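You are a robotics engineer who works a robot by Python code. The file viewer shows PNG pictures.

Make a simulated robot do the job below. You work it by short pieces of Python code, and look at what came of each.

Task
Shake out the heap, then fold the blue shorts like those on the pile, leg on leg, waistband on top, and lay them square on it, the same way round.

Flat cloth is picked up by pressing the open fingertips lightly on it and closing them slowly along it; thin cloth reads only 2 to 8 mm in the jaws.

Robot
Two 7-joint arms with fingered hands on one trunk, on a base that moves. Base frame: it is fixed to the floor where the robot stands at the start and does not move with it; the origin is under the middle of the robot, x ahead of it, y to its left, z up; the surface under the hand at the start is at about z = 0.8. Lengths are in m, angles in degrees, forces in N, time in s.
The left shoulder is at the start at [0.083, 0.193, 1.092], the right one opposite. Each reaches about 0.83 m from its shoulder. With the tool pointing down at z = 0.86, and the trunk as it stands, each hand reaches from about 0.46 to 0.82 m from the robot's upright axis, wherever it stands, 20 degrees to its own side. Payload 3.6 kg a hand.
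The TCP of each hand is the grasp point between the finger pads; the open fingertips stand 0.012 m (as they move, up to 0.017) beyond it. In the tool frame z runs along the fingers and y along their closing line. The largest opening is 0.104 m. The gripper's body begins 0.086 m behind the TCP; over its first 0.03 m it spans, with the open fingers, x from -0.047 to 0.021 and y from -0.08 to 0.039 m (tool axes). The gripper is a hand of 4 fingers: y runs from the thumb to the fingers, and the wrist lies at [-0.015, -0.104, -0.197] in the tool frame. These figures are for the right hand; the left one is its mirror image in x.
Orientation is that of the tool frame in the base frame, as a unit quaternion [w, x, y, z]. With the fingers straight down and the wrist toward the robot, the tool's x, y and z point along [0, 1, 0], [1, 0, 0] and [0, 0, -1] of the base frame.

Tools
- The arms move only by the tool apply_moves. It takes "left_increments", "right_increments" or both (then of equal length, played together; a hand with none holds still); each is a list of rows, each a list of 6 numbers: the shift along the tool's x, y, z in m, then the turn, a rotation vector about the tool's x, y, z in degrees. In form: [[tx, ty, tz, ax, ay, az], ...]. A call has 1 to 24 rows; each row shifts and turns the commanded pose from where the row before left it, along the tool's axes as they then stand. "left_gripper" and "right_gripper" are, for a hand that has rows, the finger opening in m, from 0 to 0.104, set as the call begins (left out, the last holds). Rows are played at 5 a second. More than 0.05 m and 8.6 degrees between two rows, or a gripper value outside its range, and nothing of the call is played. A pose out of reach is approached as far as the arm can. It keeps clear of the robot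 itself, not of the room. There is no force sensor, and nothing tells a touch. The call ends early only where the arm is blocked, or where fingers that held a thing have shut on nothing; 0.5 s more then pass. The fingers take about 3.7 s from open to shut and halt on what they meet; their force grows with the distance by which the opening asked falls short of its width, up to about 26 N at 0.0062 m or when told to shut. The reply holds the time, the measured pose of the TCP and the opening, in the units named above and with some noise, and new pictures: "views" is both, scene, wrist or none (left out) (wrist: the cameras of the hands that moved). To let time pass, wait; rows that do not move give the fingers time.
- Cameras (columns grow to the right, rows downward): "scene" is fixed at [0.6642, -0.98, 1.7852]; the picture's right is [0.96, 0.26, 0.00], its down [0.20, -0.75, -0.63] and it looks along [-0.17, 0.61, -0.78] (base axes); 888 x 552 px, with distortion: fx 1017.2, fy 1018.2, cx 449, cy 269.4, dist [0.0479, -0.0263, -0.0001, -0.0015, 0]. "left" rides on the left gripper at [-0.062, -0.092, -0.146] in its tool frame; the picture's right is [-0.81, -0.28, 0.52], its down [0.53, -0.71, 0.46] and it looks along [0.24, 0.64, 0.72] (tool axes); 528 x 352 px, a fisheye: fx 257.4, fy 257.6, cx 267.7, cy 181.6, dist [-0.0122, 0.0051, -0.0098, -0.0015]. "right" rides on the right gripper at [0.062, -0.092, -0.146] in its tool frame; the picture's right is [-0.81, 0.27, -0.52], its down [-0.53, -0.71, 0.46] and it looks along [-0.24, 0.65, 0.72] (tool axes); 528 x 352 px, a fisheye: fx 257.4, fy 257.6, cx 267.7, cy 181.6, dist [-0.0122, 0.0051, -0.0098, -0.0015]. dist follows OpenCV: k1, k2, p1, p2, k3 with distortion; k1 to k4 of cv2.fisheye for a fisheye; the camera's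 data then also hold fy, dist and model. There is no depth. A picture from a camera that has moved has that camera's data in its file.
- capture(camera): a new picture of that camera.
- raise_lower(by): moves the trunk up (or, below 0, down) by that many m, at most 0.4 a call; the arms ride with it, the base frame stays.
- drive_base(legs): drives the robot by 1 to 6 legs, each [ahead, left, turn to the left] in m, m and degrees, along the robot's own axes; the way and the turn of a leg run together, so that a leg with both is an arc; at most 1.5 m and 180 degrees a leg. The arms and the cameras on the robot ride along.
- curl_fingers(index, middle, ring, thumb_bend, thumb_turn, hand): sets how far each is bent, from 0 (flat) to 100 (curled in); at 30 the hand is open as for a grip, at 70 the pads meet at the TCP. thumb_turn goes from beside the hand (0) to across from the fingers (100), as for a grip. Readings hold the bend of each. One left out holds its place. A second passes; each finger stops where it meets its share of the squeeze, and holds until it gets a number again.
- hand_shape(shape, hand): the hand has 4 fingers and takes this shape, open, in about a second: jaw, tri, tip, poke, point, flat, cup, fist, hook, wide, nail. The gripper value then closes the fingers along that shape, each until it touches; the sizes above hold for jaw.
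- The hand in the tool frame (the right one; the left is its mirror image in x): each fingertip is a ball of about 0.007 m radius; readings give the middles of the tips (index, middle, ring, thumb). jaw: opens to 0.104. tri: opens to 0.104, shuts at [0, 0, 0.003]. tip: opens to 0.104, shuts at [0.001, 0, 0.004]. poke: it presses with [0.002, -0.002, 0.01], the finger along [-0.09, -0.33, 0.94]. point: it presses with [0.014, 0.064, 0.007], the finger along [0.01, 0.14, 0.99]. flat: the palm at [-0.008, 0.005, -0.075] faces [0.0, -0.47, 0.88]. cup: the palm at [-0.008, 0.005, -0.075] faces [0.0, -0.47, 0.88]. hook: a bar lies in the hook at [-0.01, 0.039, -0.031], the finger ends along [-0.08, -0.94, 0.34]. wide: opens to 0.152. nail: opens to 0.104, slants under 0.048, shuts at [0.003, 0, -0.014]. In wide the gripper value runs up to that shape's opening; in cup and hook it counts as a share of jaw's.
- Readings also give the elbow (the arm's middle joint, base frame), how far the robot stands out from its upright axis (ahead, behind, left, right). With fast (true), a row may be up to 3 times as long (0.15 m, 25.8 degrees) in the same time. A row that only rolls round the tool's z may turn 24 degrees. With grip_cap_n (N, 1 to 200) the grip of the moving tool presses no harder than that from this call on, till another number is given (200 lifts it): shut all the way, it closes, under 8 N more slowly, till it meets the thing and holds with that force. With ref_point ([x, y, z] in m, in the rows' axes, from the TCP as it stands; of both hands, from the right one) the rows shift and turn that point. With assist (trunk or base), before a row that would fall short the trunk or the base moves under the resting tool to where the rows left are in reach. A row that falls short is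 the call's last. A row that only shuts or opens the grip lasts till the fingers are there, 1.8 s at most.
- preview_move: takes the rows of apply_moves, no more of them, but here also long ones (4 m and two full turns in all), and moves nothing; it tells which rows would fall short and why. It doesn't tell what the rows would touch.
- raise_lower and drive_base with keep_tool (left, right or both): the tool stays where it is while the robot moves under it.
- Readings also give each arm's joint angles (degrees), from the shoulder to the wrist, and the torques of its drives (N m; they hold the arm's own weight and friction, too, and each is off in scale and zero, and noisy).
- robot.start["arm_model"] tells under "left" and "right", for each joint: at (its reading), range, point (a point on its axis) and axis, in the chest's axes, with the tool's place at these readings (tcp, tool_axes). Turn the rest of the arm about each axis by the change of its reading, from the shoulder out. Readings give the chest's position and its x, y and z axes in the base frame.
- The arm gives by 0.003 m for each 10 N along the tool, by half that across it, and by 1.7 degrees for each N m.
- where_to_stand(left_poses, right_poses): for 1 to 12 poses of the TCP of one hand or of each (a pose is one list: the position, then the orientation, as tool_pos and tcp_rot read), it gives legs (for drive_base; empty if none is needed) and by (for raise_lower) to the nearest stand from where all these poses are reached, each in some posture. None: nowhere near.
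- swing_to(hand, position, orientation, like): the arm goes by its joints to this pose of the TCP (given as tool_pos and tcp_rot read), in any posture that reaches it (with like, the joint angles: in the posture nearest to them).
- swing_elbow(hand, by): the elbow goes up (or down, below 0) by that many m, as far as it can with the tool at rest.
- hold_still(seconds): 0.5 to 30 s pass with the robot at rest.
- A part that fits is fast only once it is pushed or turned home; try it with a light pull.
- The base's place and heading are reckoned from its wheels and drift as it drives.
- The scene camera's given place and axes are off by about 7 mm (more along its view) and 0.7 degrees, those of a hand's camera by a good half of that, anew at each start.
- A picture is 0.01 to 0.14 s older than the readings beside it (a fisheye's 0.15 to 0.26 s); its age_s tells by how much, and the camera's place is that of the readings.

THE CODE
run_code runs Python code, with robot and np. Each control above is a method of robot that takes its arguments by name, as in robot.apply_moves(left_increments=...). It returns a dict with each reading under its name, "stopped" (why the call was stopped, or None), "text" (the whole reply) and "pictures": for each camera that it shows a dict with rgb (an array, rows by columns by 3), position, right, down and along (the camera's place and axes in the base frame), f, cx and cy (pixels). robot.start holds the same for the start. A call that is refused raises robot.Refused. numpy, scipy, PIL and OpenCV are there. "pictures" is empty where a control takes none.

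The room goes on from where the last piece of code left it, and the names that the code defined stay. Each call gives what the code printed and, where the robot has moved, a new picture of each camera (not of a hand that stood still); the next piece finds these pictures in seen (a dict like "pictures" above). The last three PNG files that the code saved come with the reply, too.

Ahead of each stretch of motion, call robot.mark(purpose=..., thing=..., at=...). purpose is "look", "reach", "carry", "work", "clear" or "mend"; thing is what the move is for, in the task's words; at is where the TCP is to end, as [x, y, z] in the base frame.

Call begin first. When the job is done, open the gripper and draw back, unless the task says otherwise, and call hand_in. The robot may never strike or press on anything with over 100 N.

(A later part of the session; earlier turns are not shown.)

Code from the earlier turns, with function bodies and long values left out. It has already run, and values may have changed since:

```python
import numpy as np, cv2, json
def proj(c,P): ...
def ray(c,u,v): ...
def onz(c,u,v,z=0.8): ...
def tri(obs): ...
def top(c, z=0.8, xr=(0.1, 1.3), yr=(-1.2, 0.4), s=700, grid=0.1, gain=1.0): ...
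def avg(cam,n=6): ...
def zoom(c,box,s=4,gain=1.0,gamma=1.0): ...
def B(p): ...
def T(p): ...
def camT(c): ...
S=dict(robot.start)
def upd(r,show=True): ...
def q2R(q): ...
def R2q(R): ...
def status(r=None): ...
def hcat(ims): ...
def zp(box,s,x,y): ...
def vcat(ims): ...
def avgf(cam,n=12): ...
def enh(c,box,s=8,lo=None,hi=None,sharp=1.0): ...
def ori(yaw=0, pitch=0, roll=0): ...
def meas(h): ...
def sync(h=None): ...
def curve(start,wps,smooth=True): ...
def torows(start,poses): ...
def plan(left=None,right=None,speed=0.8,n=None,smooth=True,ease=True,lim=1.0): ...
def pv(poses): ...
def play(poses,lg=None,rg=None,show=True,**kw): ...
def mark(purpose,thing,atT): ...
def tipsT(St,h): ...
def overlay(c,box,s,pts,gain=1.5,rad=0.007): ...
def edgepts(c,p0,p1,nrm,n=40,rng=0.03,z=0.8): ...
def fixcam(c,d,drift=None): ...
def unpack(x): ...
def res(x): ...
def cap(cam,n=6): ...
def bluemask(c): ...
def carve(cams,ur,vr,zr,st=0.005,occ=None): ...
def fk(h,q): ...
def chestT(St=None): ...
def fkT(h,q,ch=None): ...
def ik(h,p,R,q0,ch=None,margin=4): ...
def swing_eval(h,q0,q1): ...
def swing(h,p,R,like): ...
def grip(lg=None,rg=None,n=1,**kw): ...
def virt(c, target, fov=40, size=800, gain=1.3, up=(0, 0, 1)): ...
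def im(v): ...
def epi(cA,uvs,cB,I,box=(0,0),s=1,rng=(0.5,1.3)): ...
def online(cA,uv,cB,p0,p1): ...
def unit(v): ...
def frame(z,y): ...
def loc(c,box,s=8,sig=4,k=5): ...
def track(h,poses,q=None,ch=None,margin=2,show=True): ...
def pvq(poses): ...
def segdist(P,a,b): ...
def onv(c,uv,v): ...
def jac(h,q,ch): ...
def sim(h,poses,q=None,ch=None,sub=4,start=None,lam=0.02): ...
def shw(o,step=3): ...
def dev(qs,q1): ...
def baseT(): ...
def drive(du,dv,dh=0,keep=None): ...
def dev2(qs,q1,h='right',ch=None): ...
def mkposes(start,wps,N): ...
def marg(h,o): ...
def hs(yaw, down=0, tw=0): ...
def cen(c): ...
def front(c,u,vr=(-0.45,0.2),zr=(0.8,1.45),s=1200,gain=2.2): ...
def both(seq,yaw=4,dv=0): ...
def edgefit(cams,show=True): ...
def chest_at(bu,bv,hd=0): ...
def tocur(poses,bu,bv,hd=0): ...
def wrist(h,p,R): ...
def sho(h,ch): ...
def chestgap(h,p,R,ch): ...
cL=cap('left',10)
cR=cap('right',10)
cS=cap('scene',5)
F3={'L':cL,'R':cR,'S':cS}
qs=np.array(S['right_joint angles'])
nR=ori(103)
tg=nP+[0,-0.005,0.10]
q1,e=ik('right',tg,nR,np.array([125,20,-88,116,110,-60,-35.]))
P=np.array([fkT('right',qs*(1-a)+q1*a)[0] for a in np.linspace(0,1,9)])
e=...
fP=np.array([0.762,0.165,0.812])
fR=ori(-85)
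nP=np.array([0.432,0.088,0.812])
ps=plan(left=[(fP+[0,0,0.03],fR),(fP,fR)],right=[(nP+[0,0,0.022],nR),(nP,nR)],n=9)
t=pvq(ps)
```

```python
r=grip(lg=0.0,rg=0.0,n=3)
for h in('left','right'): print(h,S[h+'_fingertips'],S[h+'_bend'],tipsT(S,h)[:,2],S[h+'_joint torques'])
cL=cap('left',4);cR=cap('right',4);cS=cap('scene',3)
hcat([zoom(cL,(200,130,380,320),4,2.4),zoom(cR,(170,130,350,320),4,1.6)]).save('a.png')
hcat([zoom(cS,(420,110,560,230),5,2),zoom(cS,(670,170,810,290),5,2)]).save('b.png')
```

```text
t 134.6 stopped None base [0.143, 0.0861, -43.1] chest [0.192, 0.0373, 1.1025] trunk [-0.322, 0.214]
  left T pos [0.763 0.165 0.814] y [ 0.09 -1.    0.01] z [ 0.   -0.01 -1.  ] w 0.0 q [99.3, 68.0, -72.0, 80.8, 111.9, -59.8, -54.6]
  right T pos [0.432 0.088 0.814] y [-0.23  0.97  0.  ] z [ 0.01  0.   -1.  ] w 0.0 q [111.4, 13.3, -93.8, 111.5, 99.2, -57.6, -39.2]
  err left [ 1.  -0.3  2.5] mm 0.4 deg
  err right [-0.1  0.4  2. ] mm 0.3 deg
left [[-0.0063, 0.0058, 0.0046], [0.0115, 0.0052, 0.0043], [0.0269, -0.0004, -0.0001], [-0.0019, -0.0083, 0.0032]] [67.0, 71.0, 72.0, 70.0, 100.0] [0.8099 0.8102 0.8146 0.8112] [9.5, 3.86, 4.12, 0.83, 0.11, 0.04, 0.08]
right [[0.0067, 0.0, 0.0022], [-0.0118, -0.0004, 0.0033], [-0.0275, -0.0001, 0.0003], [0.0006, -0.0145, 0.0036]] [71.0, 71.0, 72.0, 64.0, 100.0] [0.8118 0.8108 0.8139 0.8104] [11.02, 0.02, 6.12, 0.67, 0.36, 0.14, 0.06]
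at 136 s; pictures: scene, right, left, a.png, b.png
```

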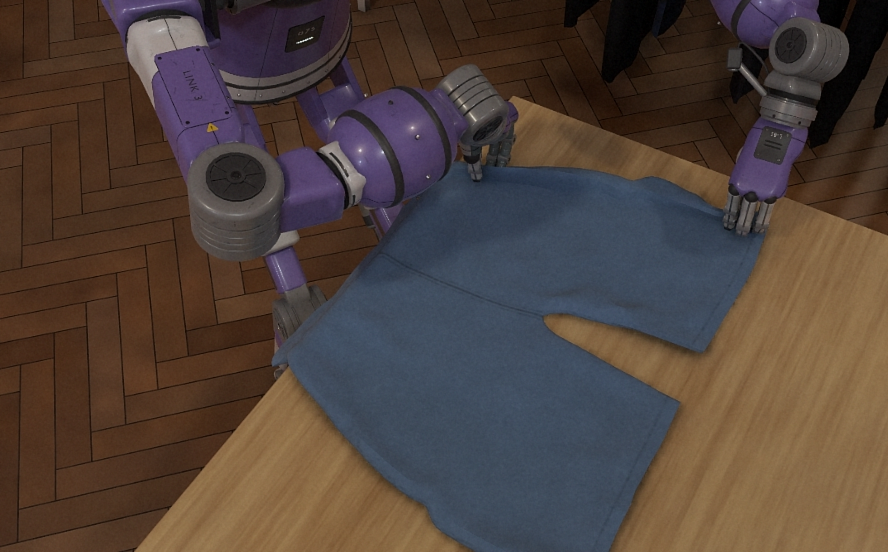

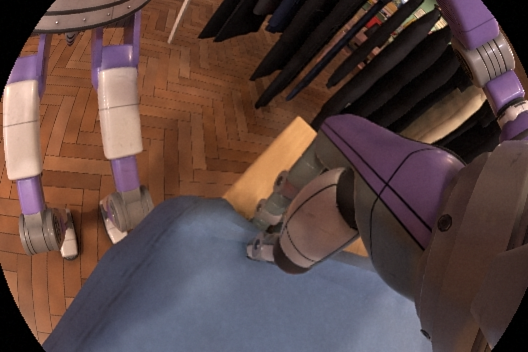

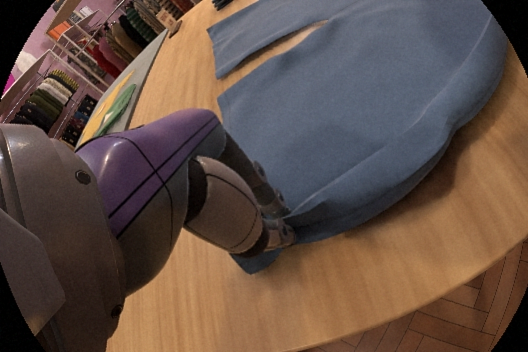

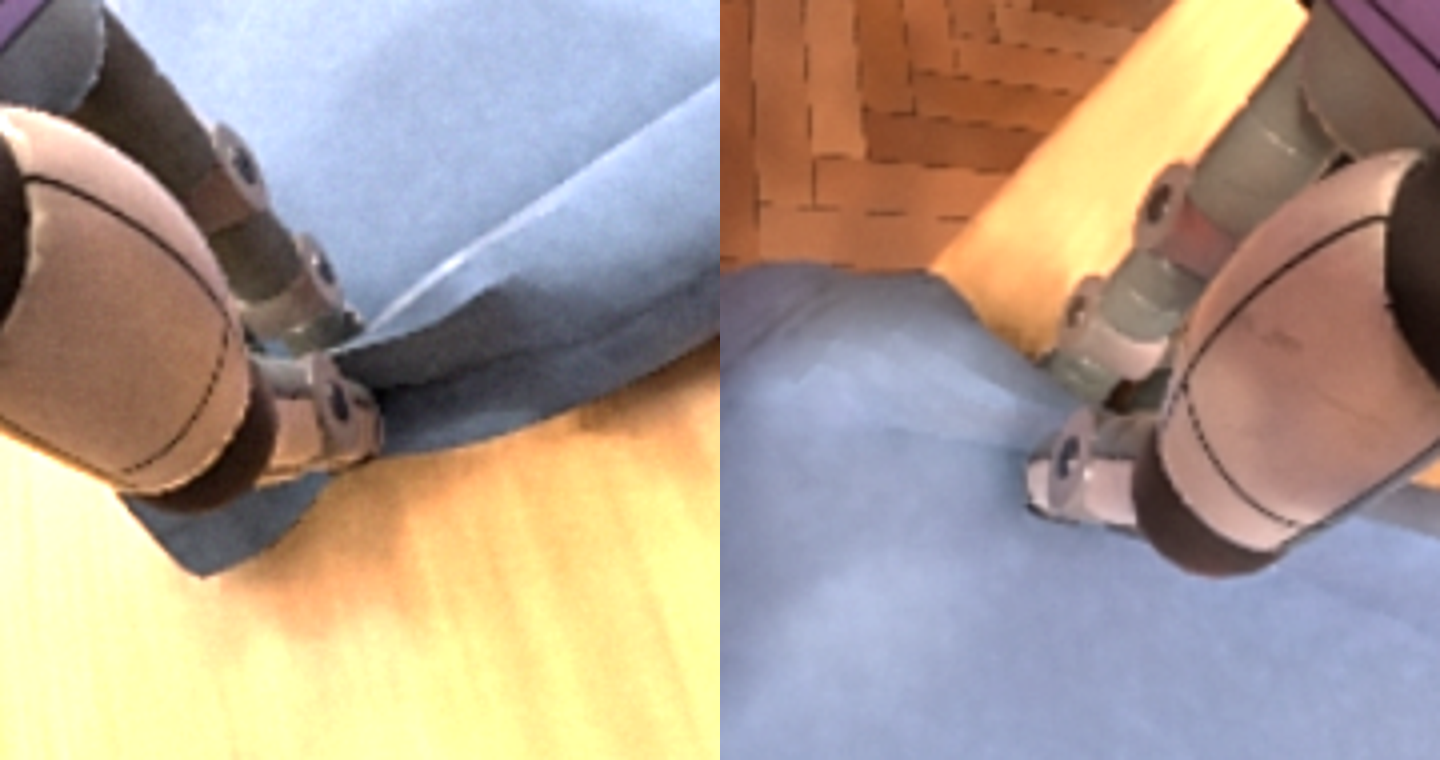

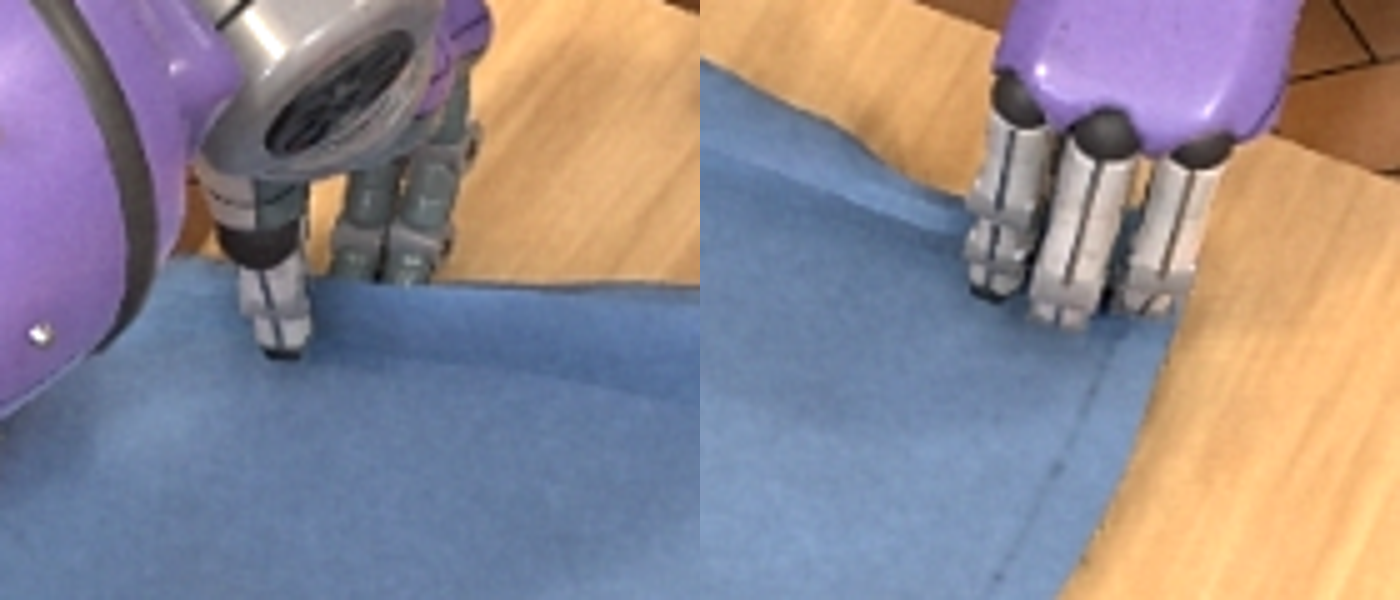

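```python
top(cS,0.805,(0.28,0.9),(-0.5,0.27),1300,0.05,1.9).save('a.png')
ps=plan(left=[((0.762,0.158,0.86),ori(-85)),((0.762,0.11,0.945),ori(-86)),((0.762,0.02,0.985),ori(-87))],
        right=[((0.432,0.083,0.845),ori(102)),((0.432,0.058,0.895),ori(99)),((0.432,0.01,0.915),ori(96))],speed=0.5)
t=pvq(ps);print(t)
if 'every row' in t:
    mark('work','fold the blue shorts leg on leg',(0.762,0.02,0.985))
    r=play(ps)
    for h in('left','right'): print(h,S[h+'_fingertips'])
```

```text
every row is in reach
t 138.9 stopped None base [0.143, 0.0861, -43.2] chest [0.1926, 0.0371, 1.1027] trunk [-0.322, 0.214]
  left T pos [0.761 0.02  0.985] y [ 0.05 -1.    0.01] z [-0.   -0.01 -1.  ] w 0.0 q [123.1, 48.4, -72.6, 74.8, 105.5, -75.2, -32.9]
  right T pos [0.432 0.01  0.914] y [-0.11  0.99  0.  ] z [ 0.  0. -1.] w 0.0 q [120.6, 27.8, -83.4, 118.5, 112.0, -65.2, -37.2]
  err left [-0.8  0.4 -0.4] mm 0.4 deg
  err right [ 0.1  0.3 -0.5] mm 0.2 deg
left [[-0.0073, 0.0057, 0.0049], [0.01, 0.0046, 0.0033], [0.0269, -0.0004, -0.0001], [-0.003, -0.0083, 0.0039]]
right [[0.0067, 0.0, 0.0022], [-0.0131, 0.001, 0.005], [-0.0275, -0.0001, 0.0003], [0.0006, -0.0145, 0.0036]]
at 139 s; pictures: scene, right, left, a.png
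```

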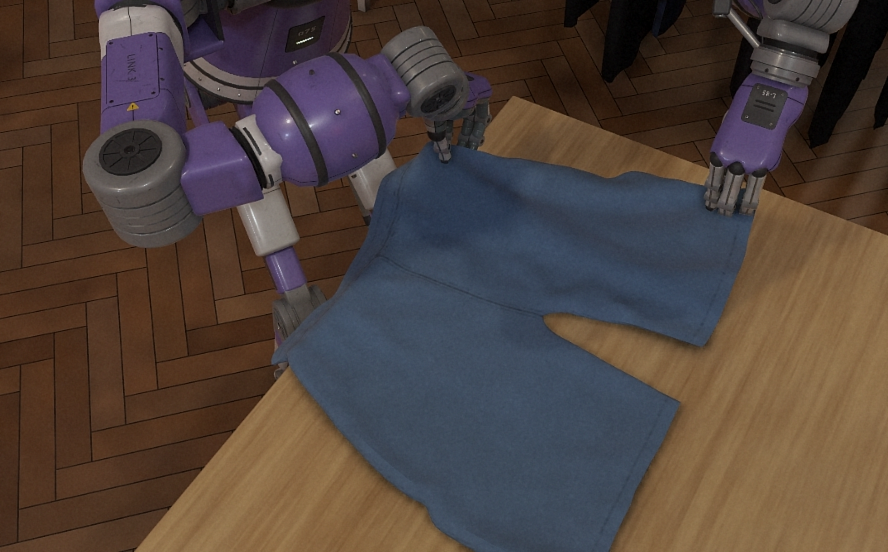

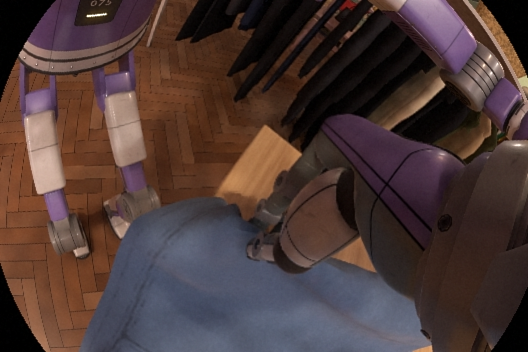

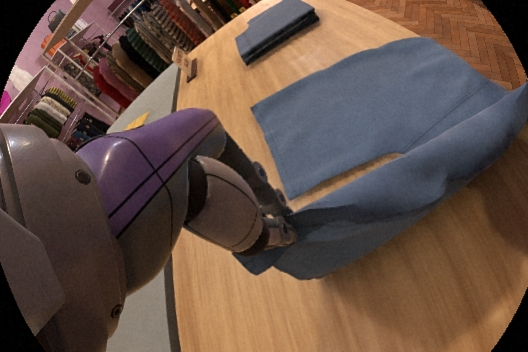

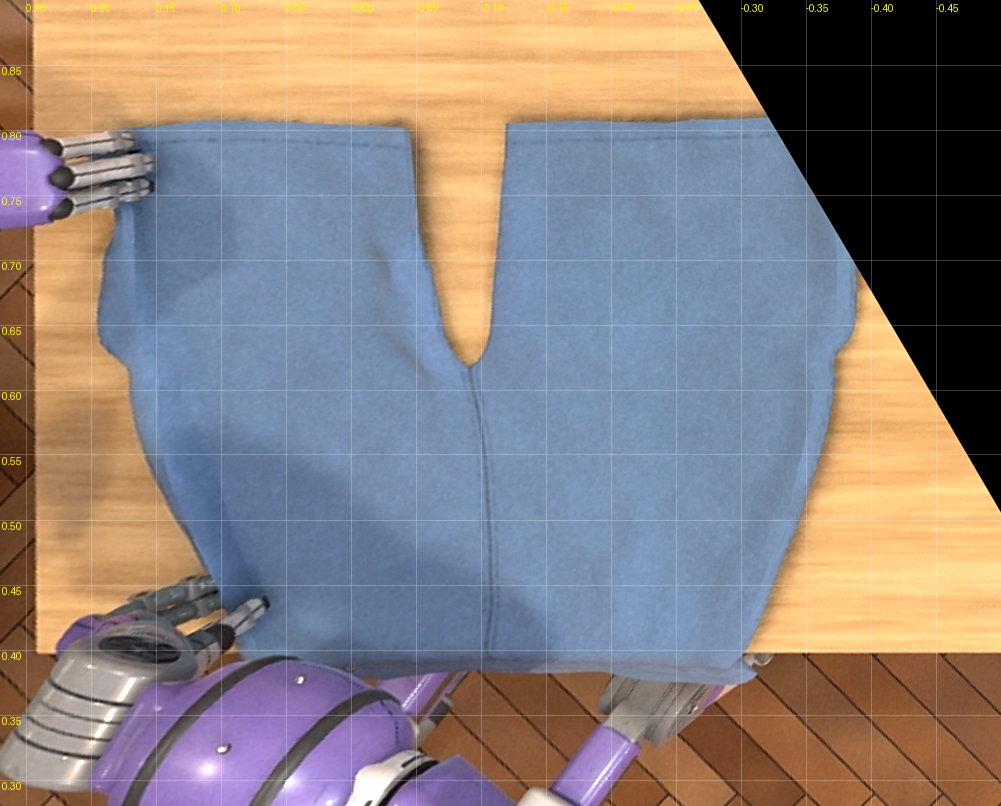

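```python
mark('work','fold the blue shorts leg on leg',(0.762,-0.20,0.985))
r=drive(0.0,-0.215,0)
for h in('left','right'): print(h,S[h+'_fingertips'])
```

```text
t 141.7 stopped None base [0.0906, -0.1239, -42.8] chest [0.1385, -0.1708, 1.1027] trunk [-0.323, 0.214]
  left T pos [ 0.764 -0.192  0.984] y [ 0.06 -1.    0.01] z [-0.   -0.01 -1.  ] w 0.0 q [123.1, 48.4, -72.6, 74.5, 105.5, -75.3, -33.0]
  right T pos [ 0.435 -0.204  0.914] y [-0.11  0.99  0.  ] z [ 0.  0. -1.] w 0.0 q [120.6, 27.8, -83.4, 118.5, 112.0, -65.2, -37.2]
base T (array([ 0.1199, -0.0958]), np.float64(-27.599999999999998))
left [[-0.0073, 0.0057, 0.0049], [0.01, 0.0046, 0.0033], [0.0269, -0.0004, -0.0001], [-0.003, -0.0083, 0.0039]]
right [[0.0067, 0.0, 0.0022], [-0.0131, 0.001, 0.005], [-0.0275, -0.0001, 0.0003], [0.0006, -0.0145, 0.0036]]
at 142 s; pictures: scene, right, left
```

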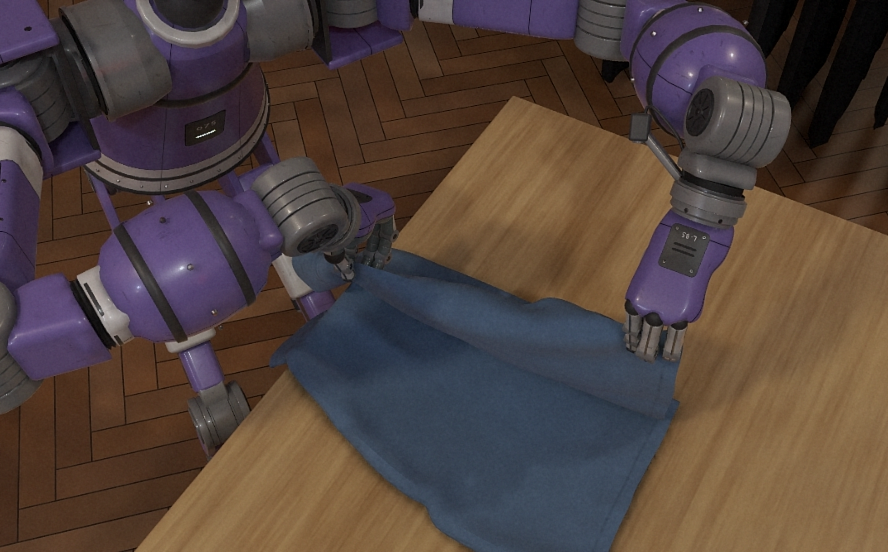

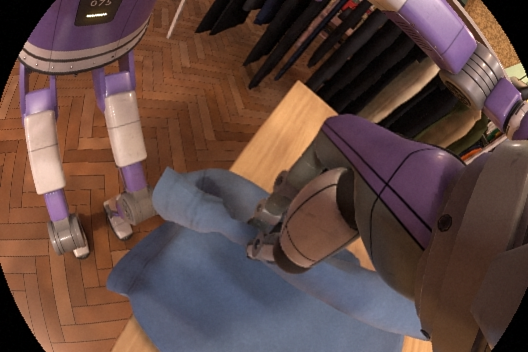

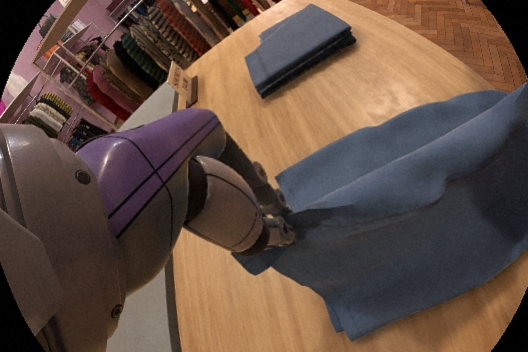

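```python
cLp=cap('left',8)
ps=plan(left=[((0.763,-0.26,0.94),ori(-89)),((0.762,-0.31,0.88),ori(-91)),((0.762,-0.328,0.84),ori(-92))],
        right=[((0.434,-0.228,0.893),ori(92)),((0.433,-0.25,0.862),ori(86)),((0.432,-0.258,0.838),ori(82))],speed=0.45)
t=pvq(ps);print(t)
if 'every row' in t:
    mark('work','fold the blue shorts leg on leg',(0.762,-0.335,0.83))
    r=play(ps)
    for h in('left','right'): print(h,S[h+'_fingertips'])
    cL=cap('left',4);cR=cap('right',4);cS=cap('scene',3)
    hcat([top(cS,0.815,(0.3,0.9),(-0.45,0.0),1300,0.05,1.9),top(cL,0.815,(0.3,0.9),(-0.45,0.0),1300,0.05,1.9),top(cR,0.815,(0.3,0.9),(-0.45,0.0),1300,0.05,1.4)]).save('a.png')
```

```text
every row is in reach
t 146.1 stopped None base [0.0906, -0.1241, -42.8] chest [0.1385, -0.1708, 1.1027] trunk [-0.323, 0.214]
  left T pos [ 0.762 -0.328  0.839] y [-0.03 -1.    0.  ] z [-0. -0. -1.] w 0.0 q [111.7, 25.0, -76.3, 52.8, 101.2, -62.1, -43.7]
  right T pos [ 0.432 -0.258  0.838] y [0.14 0.99 0.  ] z [ 0.  0. -1.] w 0.0 q [113.1, 40.3, -90.1, 123.1, 99.1, -56.2, -32.9]
  err left [ 0.1  0.2 -0.6] mm 0.2 deg
  err right [-0.1  0.1  0.1] mm 0.1 deg
left [[-0.0073, 0.0057, 0.0049], [0.01, 0.0046, 0.0033], [0.0269, -0.0004, -0.0001], [-0.003, -0.0083, 0.0039]]
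right [[0.0067, 0.0, 0.0022], [-0.0131, 0.001, 0.005], [-0.0275, -0.0001, 0.0003], [-0.0012, -0.0152, 0.0032]]
at 147 s; pictures: scene, right, left, a.png
```

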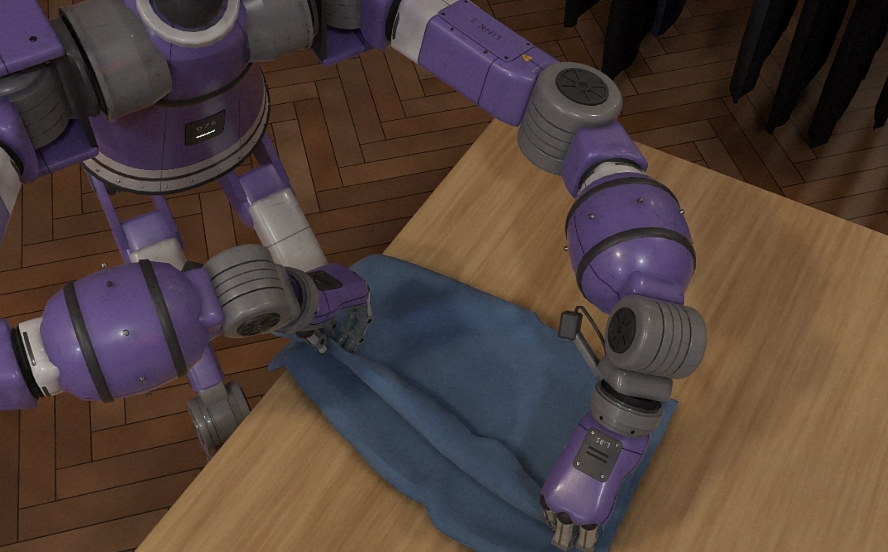

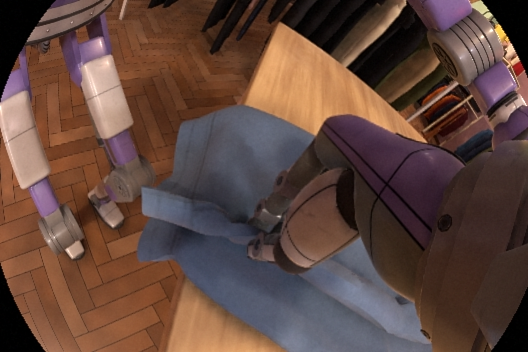

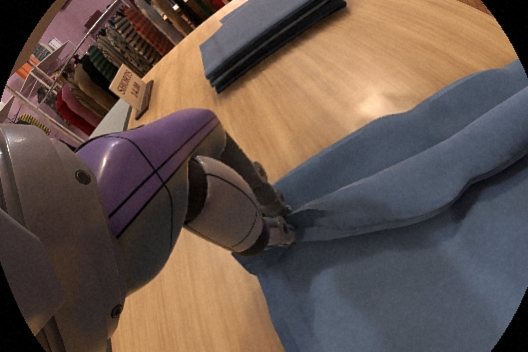

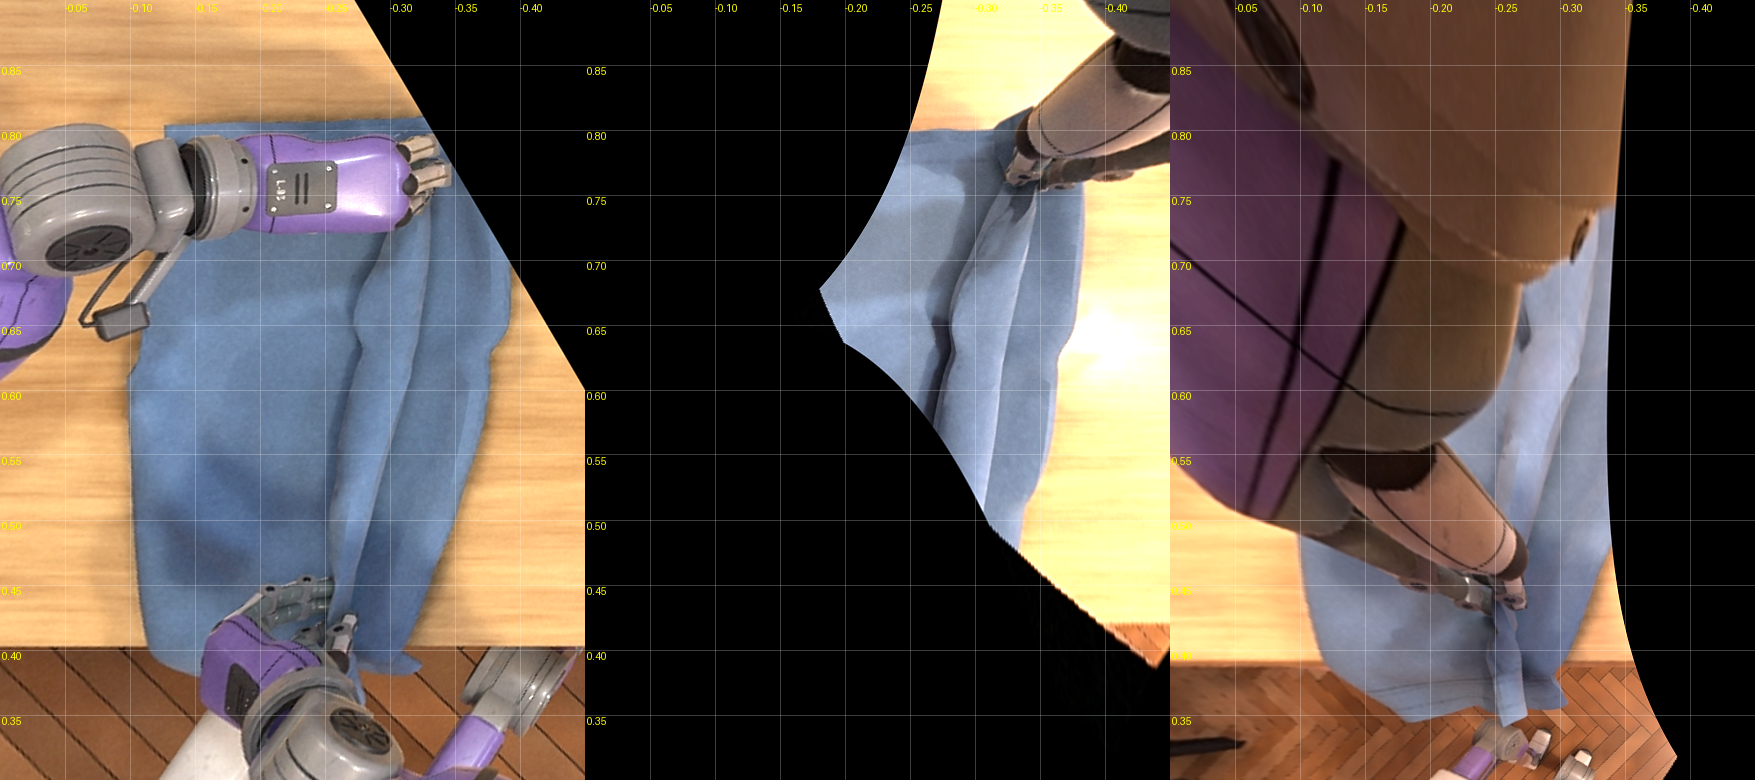

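```python
for pl in(-38,-30,-22):
    ps=plan(left=[((0.763,-0.338,0.838),ori(-88,pl))],right=[((0.432,-0.266,0.834),ori(80,40))],speed=0.7)
    t=pvq(ps);o=sim('left',ps['left'],lam=0.01,sub=2);print(pl,t,o[-1][0].round())
    if 'every row' in t and o[-1][0][3]>18:break
mark('work','fold the blue shorts leg on leg',(0.763,-0.338,0.838))
r=play(ps)
```

```text
-38 left hand would fall short: row 6, 7 (row 6: the arm is stretched; short by 0.002 m and 5.0 degrees; no clear posture reaches the last pose from here; it does with the base 0.1 m ahead and 0.0 to the left; it does with the tool turned by [-24.0, -11.0, -13.0] degrees about the base axes; with assist the robot looks for a place from which the rows are in reach) [121.   1. -96.  23.  94. -86. -39.]
-30 left hand would fall short: row 7 (row 7: the arm is stretched; short by 0.002 m and 4.0 degrees; the last pose is in reach with the trunk moved by -0.15 m; with assist the robot looks for a place from which the rows are in reach) [120.  -0. -89.  19.  93. -82. -41.]
-22 every row is in reach [120.  -2. -85.  11.  95. -77. -48.]
t 148.7 stopped None base [0.0906, -0.1241, -42.8] chest [0.1384, -0.1709, 1.1023] trunk [-0.323, 0.214]
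  left T pos [ 0.763 -0.337  0.839] y [ 0.03 -0.93 -0.36] z [-0.01  0.36 -0.93] w 0.0 q [119.5, -3.2, -80.5, 8.5, 92.0, -77.4, -50.3]
  right T pos [ 0.432 -0.266  0.834] y [0.13 0.75 0.64] z [ 0.11  0.63 -0.77] w 0.0 q [82.5, 51.6, -71.9, 110.6, 139.5, -51.3, -86.1]
  err left [-0.3  1.1  0.7] mm 0.8 deg
  err right [-0.  -0.5  0.1] mm 0.1 deg
at 149 s; pictures: scene, right, left
```

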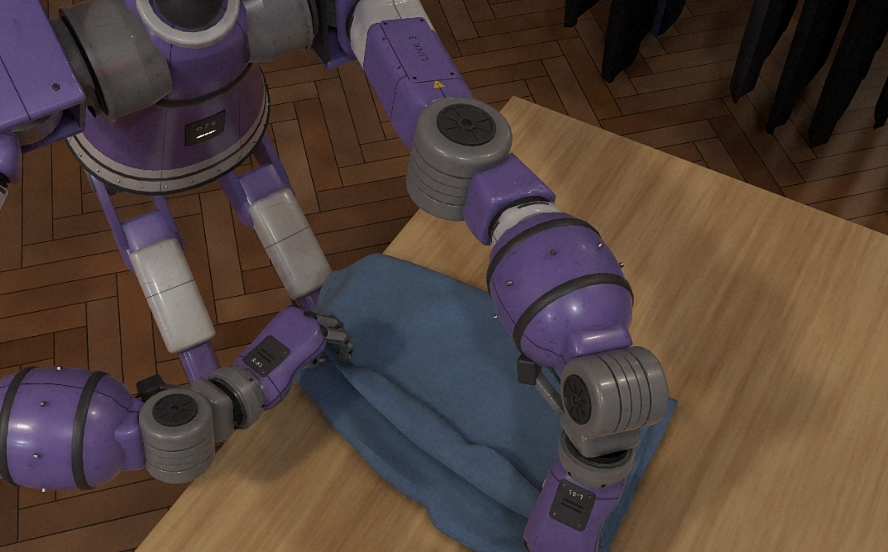

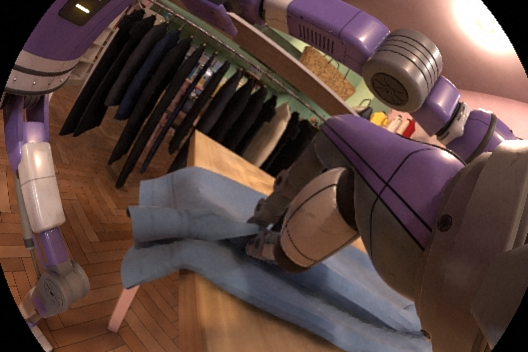

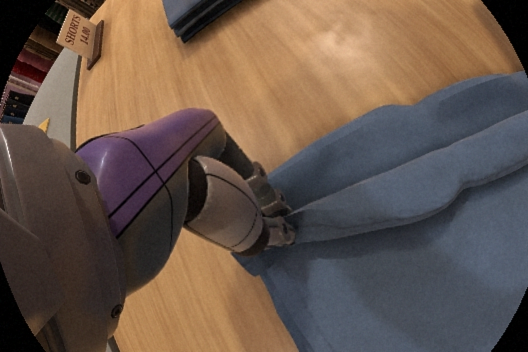

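```python
mark('clear','the blue shorts',(0.763,-0.338,0.838))
r=grip(lg=0.05,rg=0.05,n=3)
```

```text
t 150.4 stopped None base [0.0906, -0.1241, -42.8] chest [0.1384, -0.1708, 1.1023] trunk [-0.323, 0.214]
  left T pos [ 0.763 -0.337  0.838] y [ 0.03 -0.93 -0.36] z [-0.01  0.36 -0.93] w 0.0496 q [119.4, -3.1, -80.5, 8.6, 92.0, -77.4, -50.2]
  right T pos [ 0.432 -0.267  0.834] y [0.13 0.76 0.64] z [ 0.11  0.63 -0.77] w 0.0495 q [82.6, 51.6, -71.9, 110.7, 139.3, -51.3, -86.0]
  err left [-0.4  1.   0.5] mm 0.9 deg
  err right [-0.1 -0.6  0.2] mm 0.3 deg
at 150 s; pictures: scene, right, left
```

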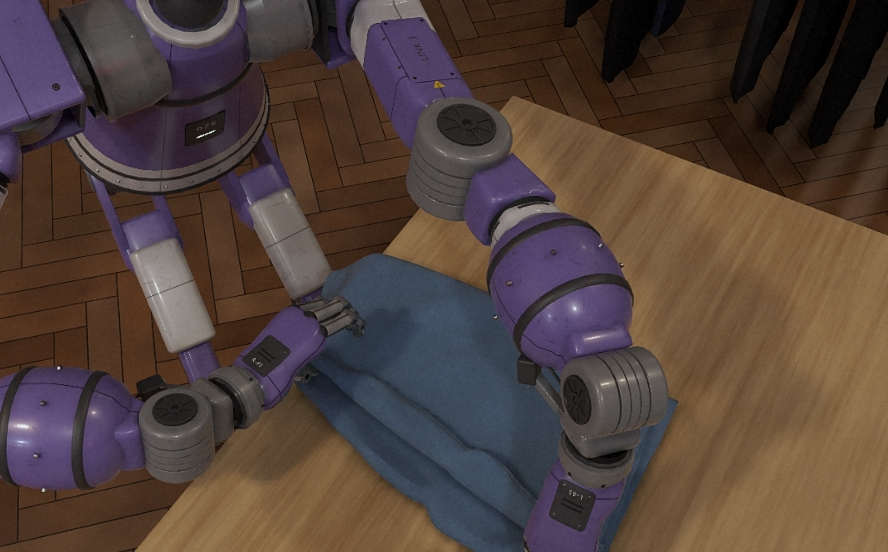

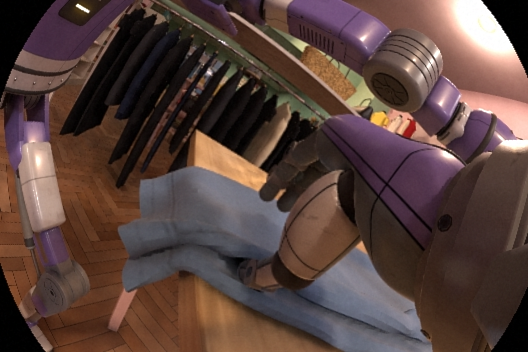

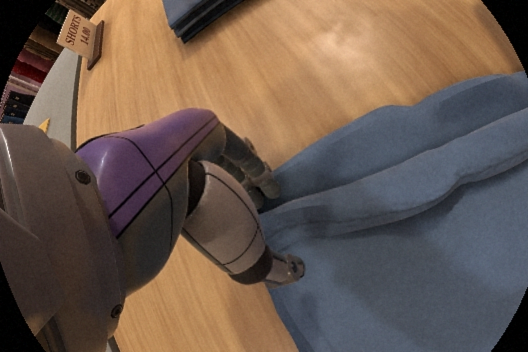

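```python
cL2_=cL;cL=cap('left',6);cR=cap('right',6);cS=cap('scene',4)
zoom(cS,(280,310,580,552),4,2).save('a.png')
hcat([zoom(cL,(220,50,528,320),3,1.9),zoom(cR,(110,150,430,352),3,1.5)]).save('b.png')
hcat([top(cS,0.825,(0.3,0.9),(-0.45,-0.05),1300,0.05,1.9),top(cL,0.825,(0.3,0.9),(-0.45,-0.05),1300,0.05,1.9),top(cR,0.825,(0.3,0.9),(-0.45,-0.05),1300,0.05,1.4)]).save('c.png')
print(tipsT(S,'left'),tipsT(S,'right'))
```

```text
[[ 0.758  -0.3659  0.8227]
 [ 0.7756 -0.366   0.823 ]
 [ 0.7897 -0.3665  0.8272]
 [ 0.7609 -0.306   0.8473]] [[ 0.4301 -0.2389  0.8516]
 [ 0.4474 -0.2413  0.8518]
 [ 0.4632 -0.247   0.8547]
 [ 0.4279 -0.29    0.811 ]]
at 150 s; pictures: a.png, b.png, c.png
```

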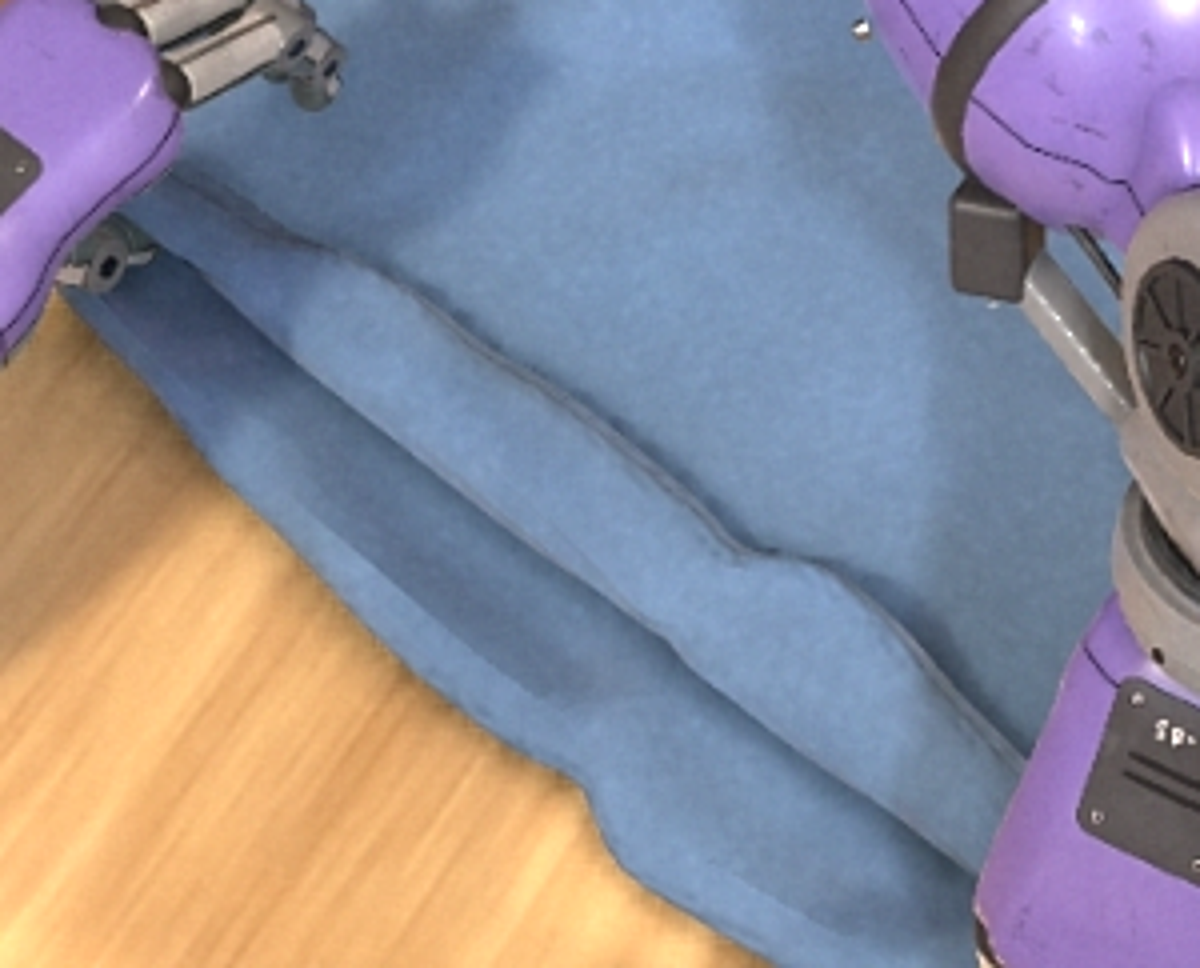

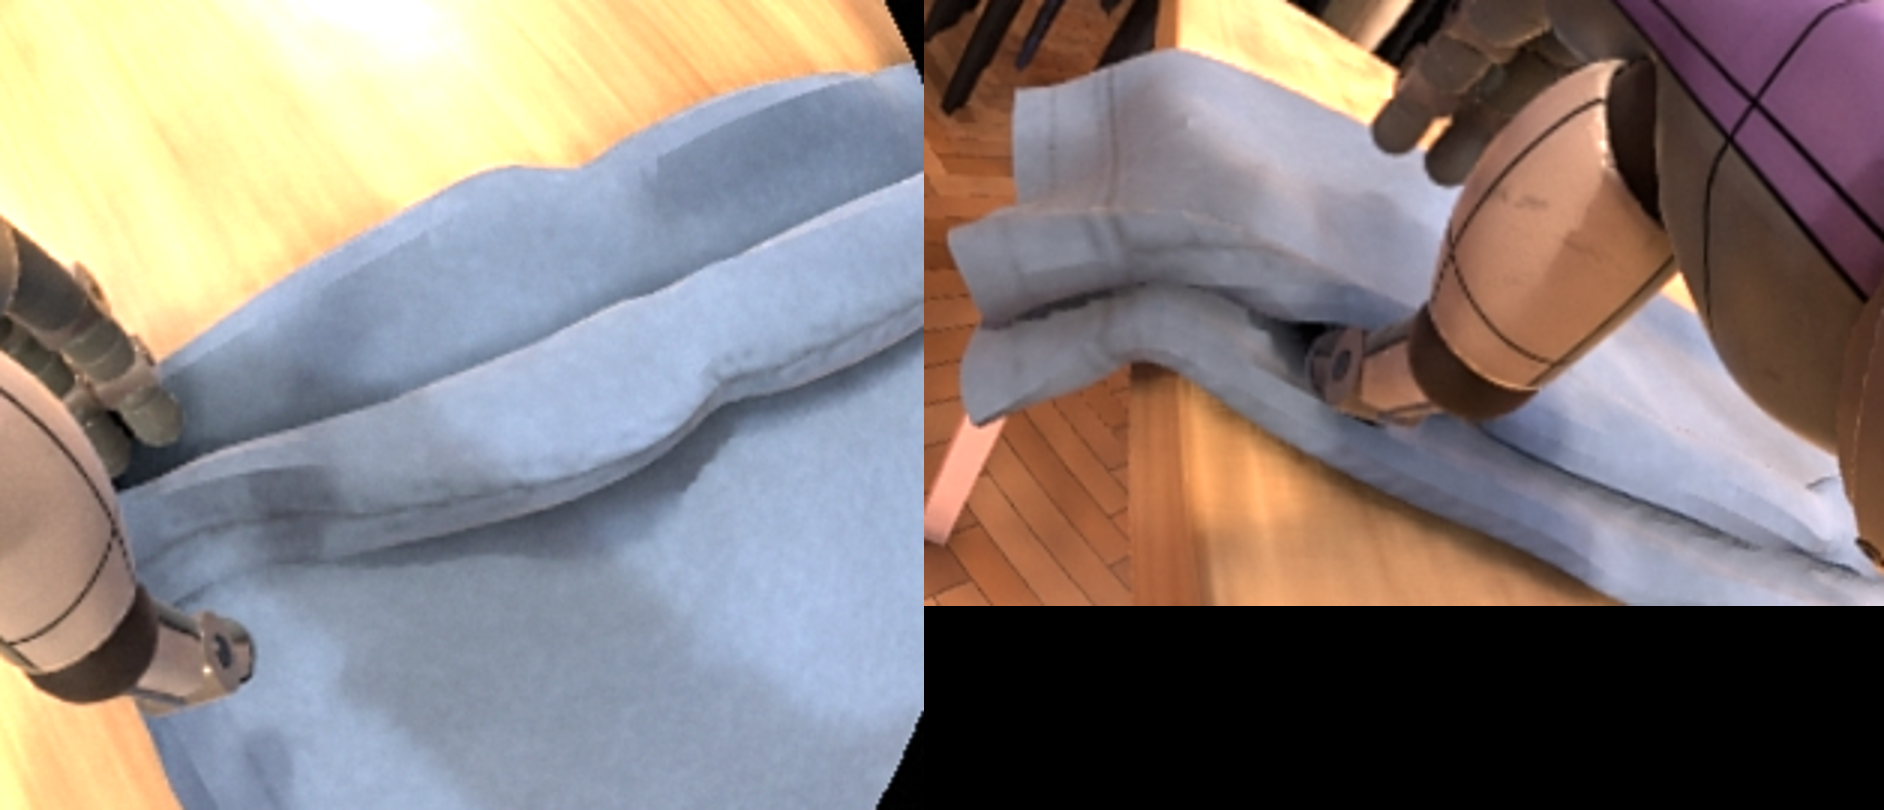

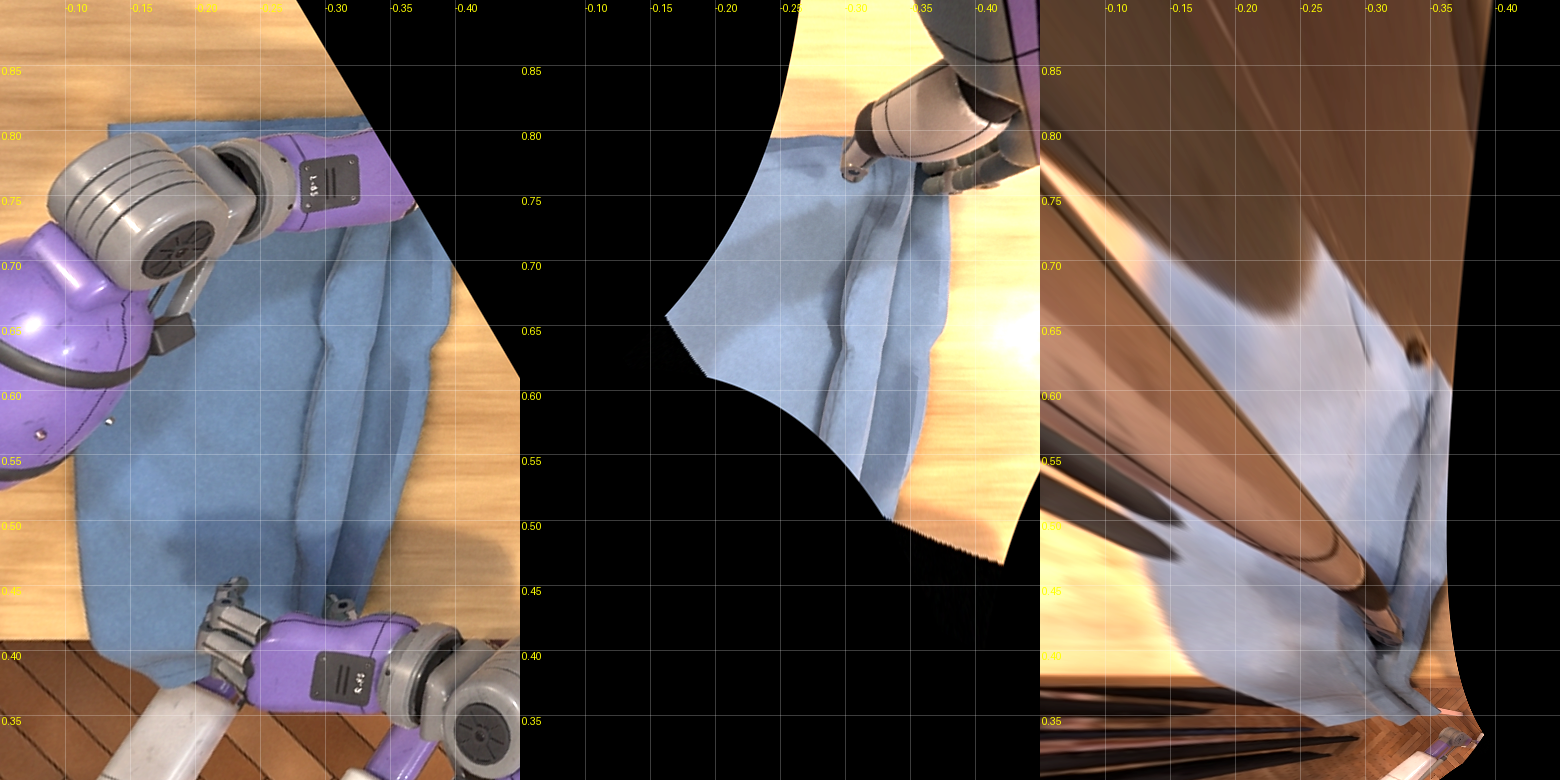

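```python
bs=(280,310);bl=(220,50)
for nm,a,b in[('flap notch',(748,552),(718,385)),('lower notch',(585,790),(580,167)),('fold kink',(668,640),(635,298))]:
    print(nm,tri([(cS,*zp(bs,4,*a)),(cL,*zp(bl,3,*b))]))
```

```text
flap notch (array([ 0.634 , -0.302 ,  0.8283]), [array([-0.6, -0.7]), array([-1.3,  0.5])])
lower notch (array([ 0.6241, -0.3716,  0.8038]), [array([-1.7, -1.7]), array([-2.5,  1.3])])
fold kink (array([ 0.6308, -0.3308,  0.8157]), [array([3. , 2.8]), array([ 4.6, -2.5])])
at 150 s; pictures: none, as the robot has not moved
```

```python
ps=plan(left=[((0.75,-0.325,0.872),ori(-86,-12)),((0.67,-0.27,0.872),ori(-85,0)),((0.635,-0.262,0.835),ori(-85,3))],
        right=[((0.425,-0.285,0.87),ori(75,35)),((0.40,-0.36,0.95),ori(55,15))],speed=0.6)
ps2={'left':mkposes(ps['left'][-1],[((0.635,-0.285,0.831),ori(-85,3)),((0.635,-0.35,0.832),ori(-85,3)),((0.635,-0.385,0.85),ori(-85,3)),((0.635,-0.39,0.90),ori(-80,3))],8)}
ps2['right']=[ps['right'][-1]]*8
pa={h:ps[h]+ps2[h] for h in ps}
for h in pa:
    o=sim(h,pa[h],lam=0.01,sub=2);print(h,len(o),o[-1][0].round(),marg(h,o),max(x[1] for x in o))
t=pvq(pa);print(t)
if 'every row' in t:
    mark('mend','turned-over side edge of the blue shorts',(0.635,-0.385,0.85))
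    r=play(pa,lg=0.014)
```

```text
left 16 [ 121.   -2. -114.    3.  148.  -63.  -57.] (np.float64(1.0), 4) 191.4792092924139
right 16 [112.  74. -73. 134. 117. -50. -31.] (np.float64(10.0), 4) 0.0014975779693792636
every row is in reach
t 154.0 stopped None base [0.0906, -0.1241, -42.8] chest [0.1383, -0.1708, 1.1029] trunk [-0.323, 0.214]
  left T pos [ 0.634 -0.388  0.901] y [ 0.17 -0.98  0.07] z [ 0.01 -0.07 -1.  ] w 0.0126 q [115.0, 29.5, -78.8, 91.6, 76.5, -56.9, 10.4]
  right T pos [ 0.4  -0.36  0.95] y [0.55 0.79 0.26] z [ 0.15  0.21 -0.96] w 0.0501 q [111.3, 74.3, -72.4, 133.7, 116.6, -49.5, -31.6]
  err left [-1.1  2.2  1. ] mm 0.9 deg
  err right [ 0.2 -0.3 -0.2] mm 0.4 deg
at 154 s; pictures: scene, right, left
```

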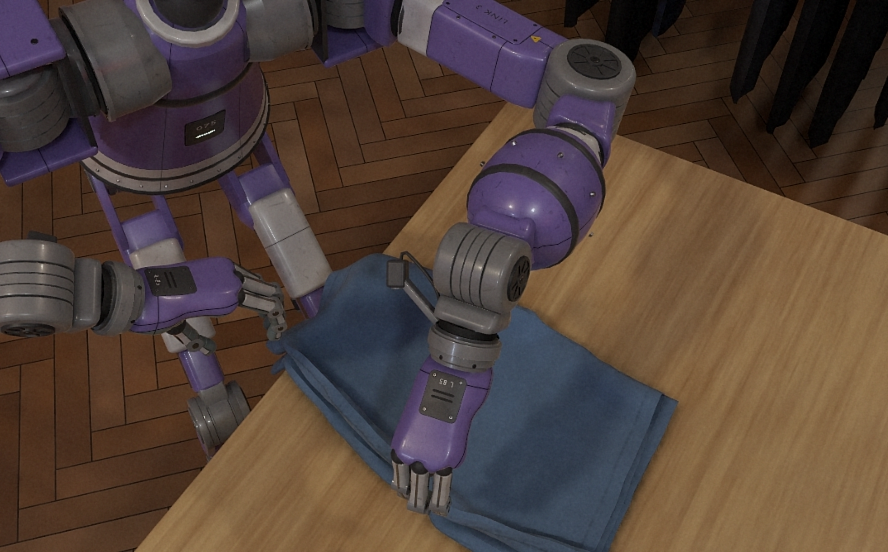

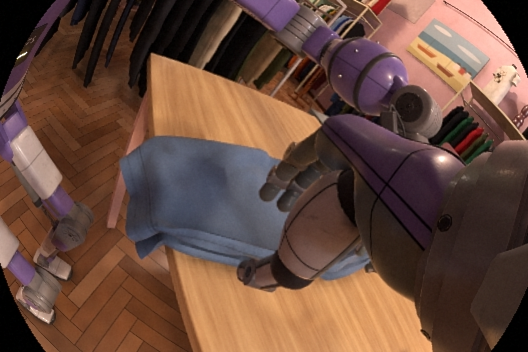

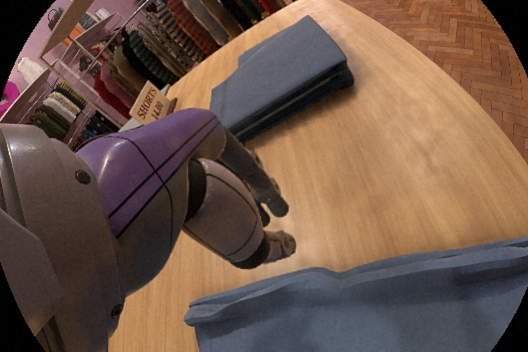

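```python
cL=cap('left',8);cR=cap('right',8);cS=cap('scene',4)
zoom(cS,(260,240,690,552),3,2).save('a.png')
vcat([zoom(cL,(170,215,528,352),4,1.9),zoom(cR,(100,120,300,290),5,1.5)]).save('b.png')
hcat([top(cS,0.815,(0.3,0.9),(-0.45,-0.05),1300,0.05,1.9),top(cL,0.815,(0.3,0.9),(-0.45,-0.05),1300,0.05,1.9),top(cR,0.815,(0.3,0.9),(-0.45,-0.05),1300,0.05,1.4)]).save('c.png')
```

```text
at 154 s; pictures: a.png, b.png, c.png
```

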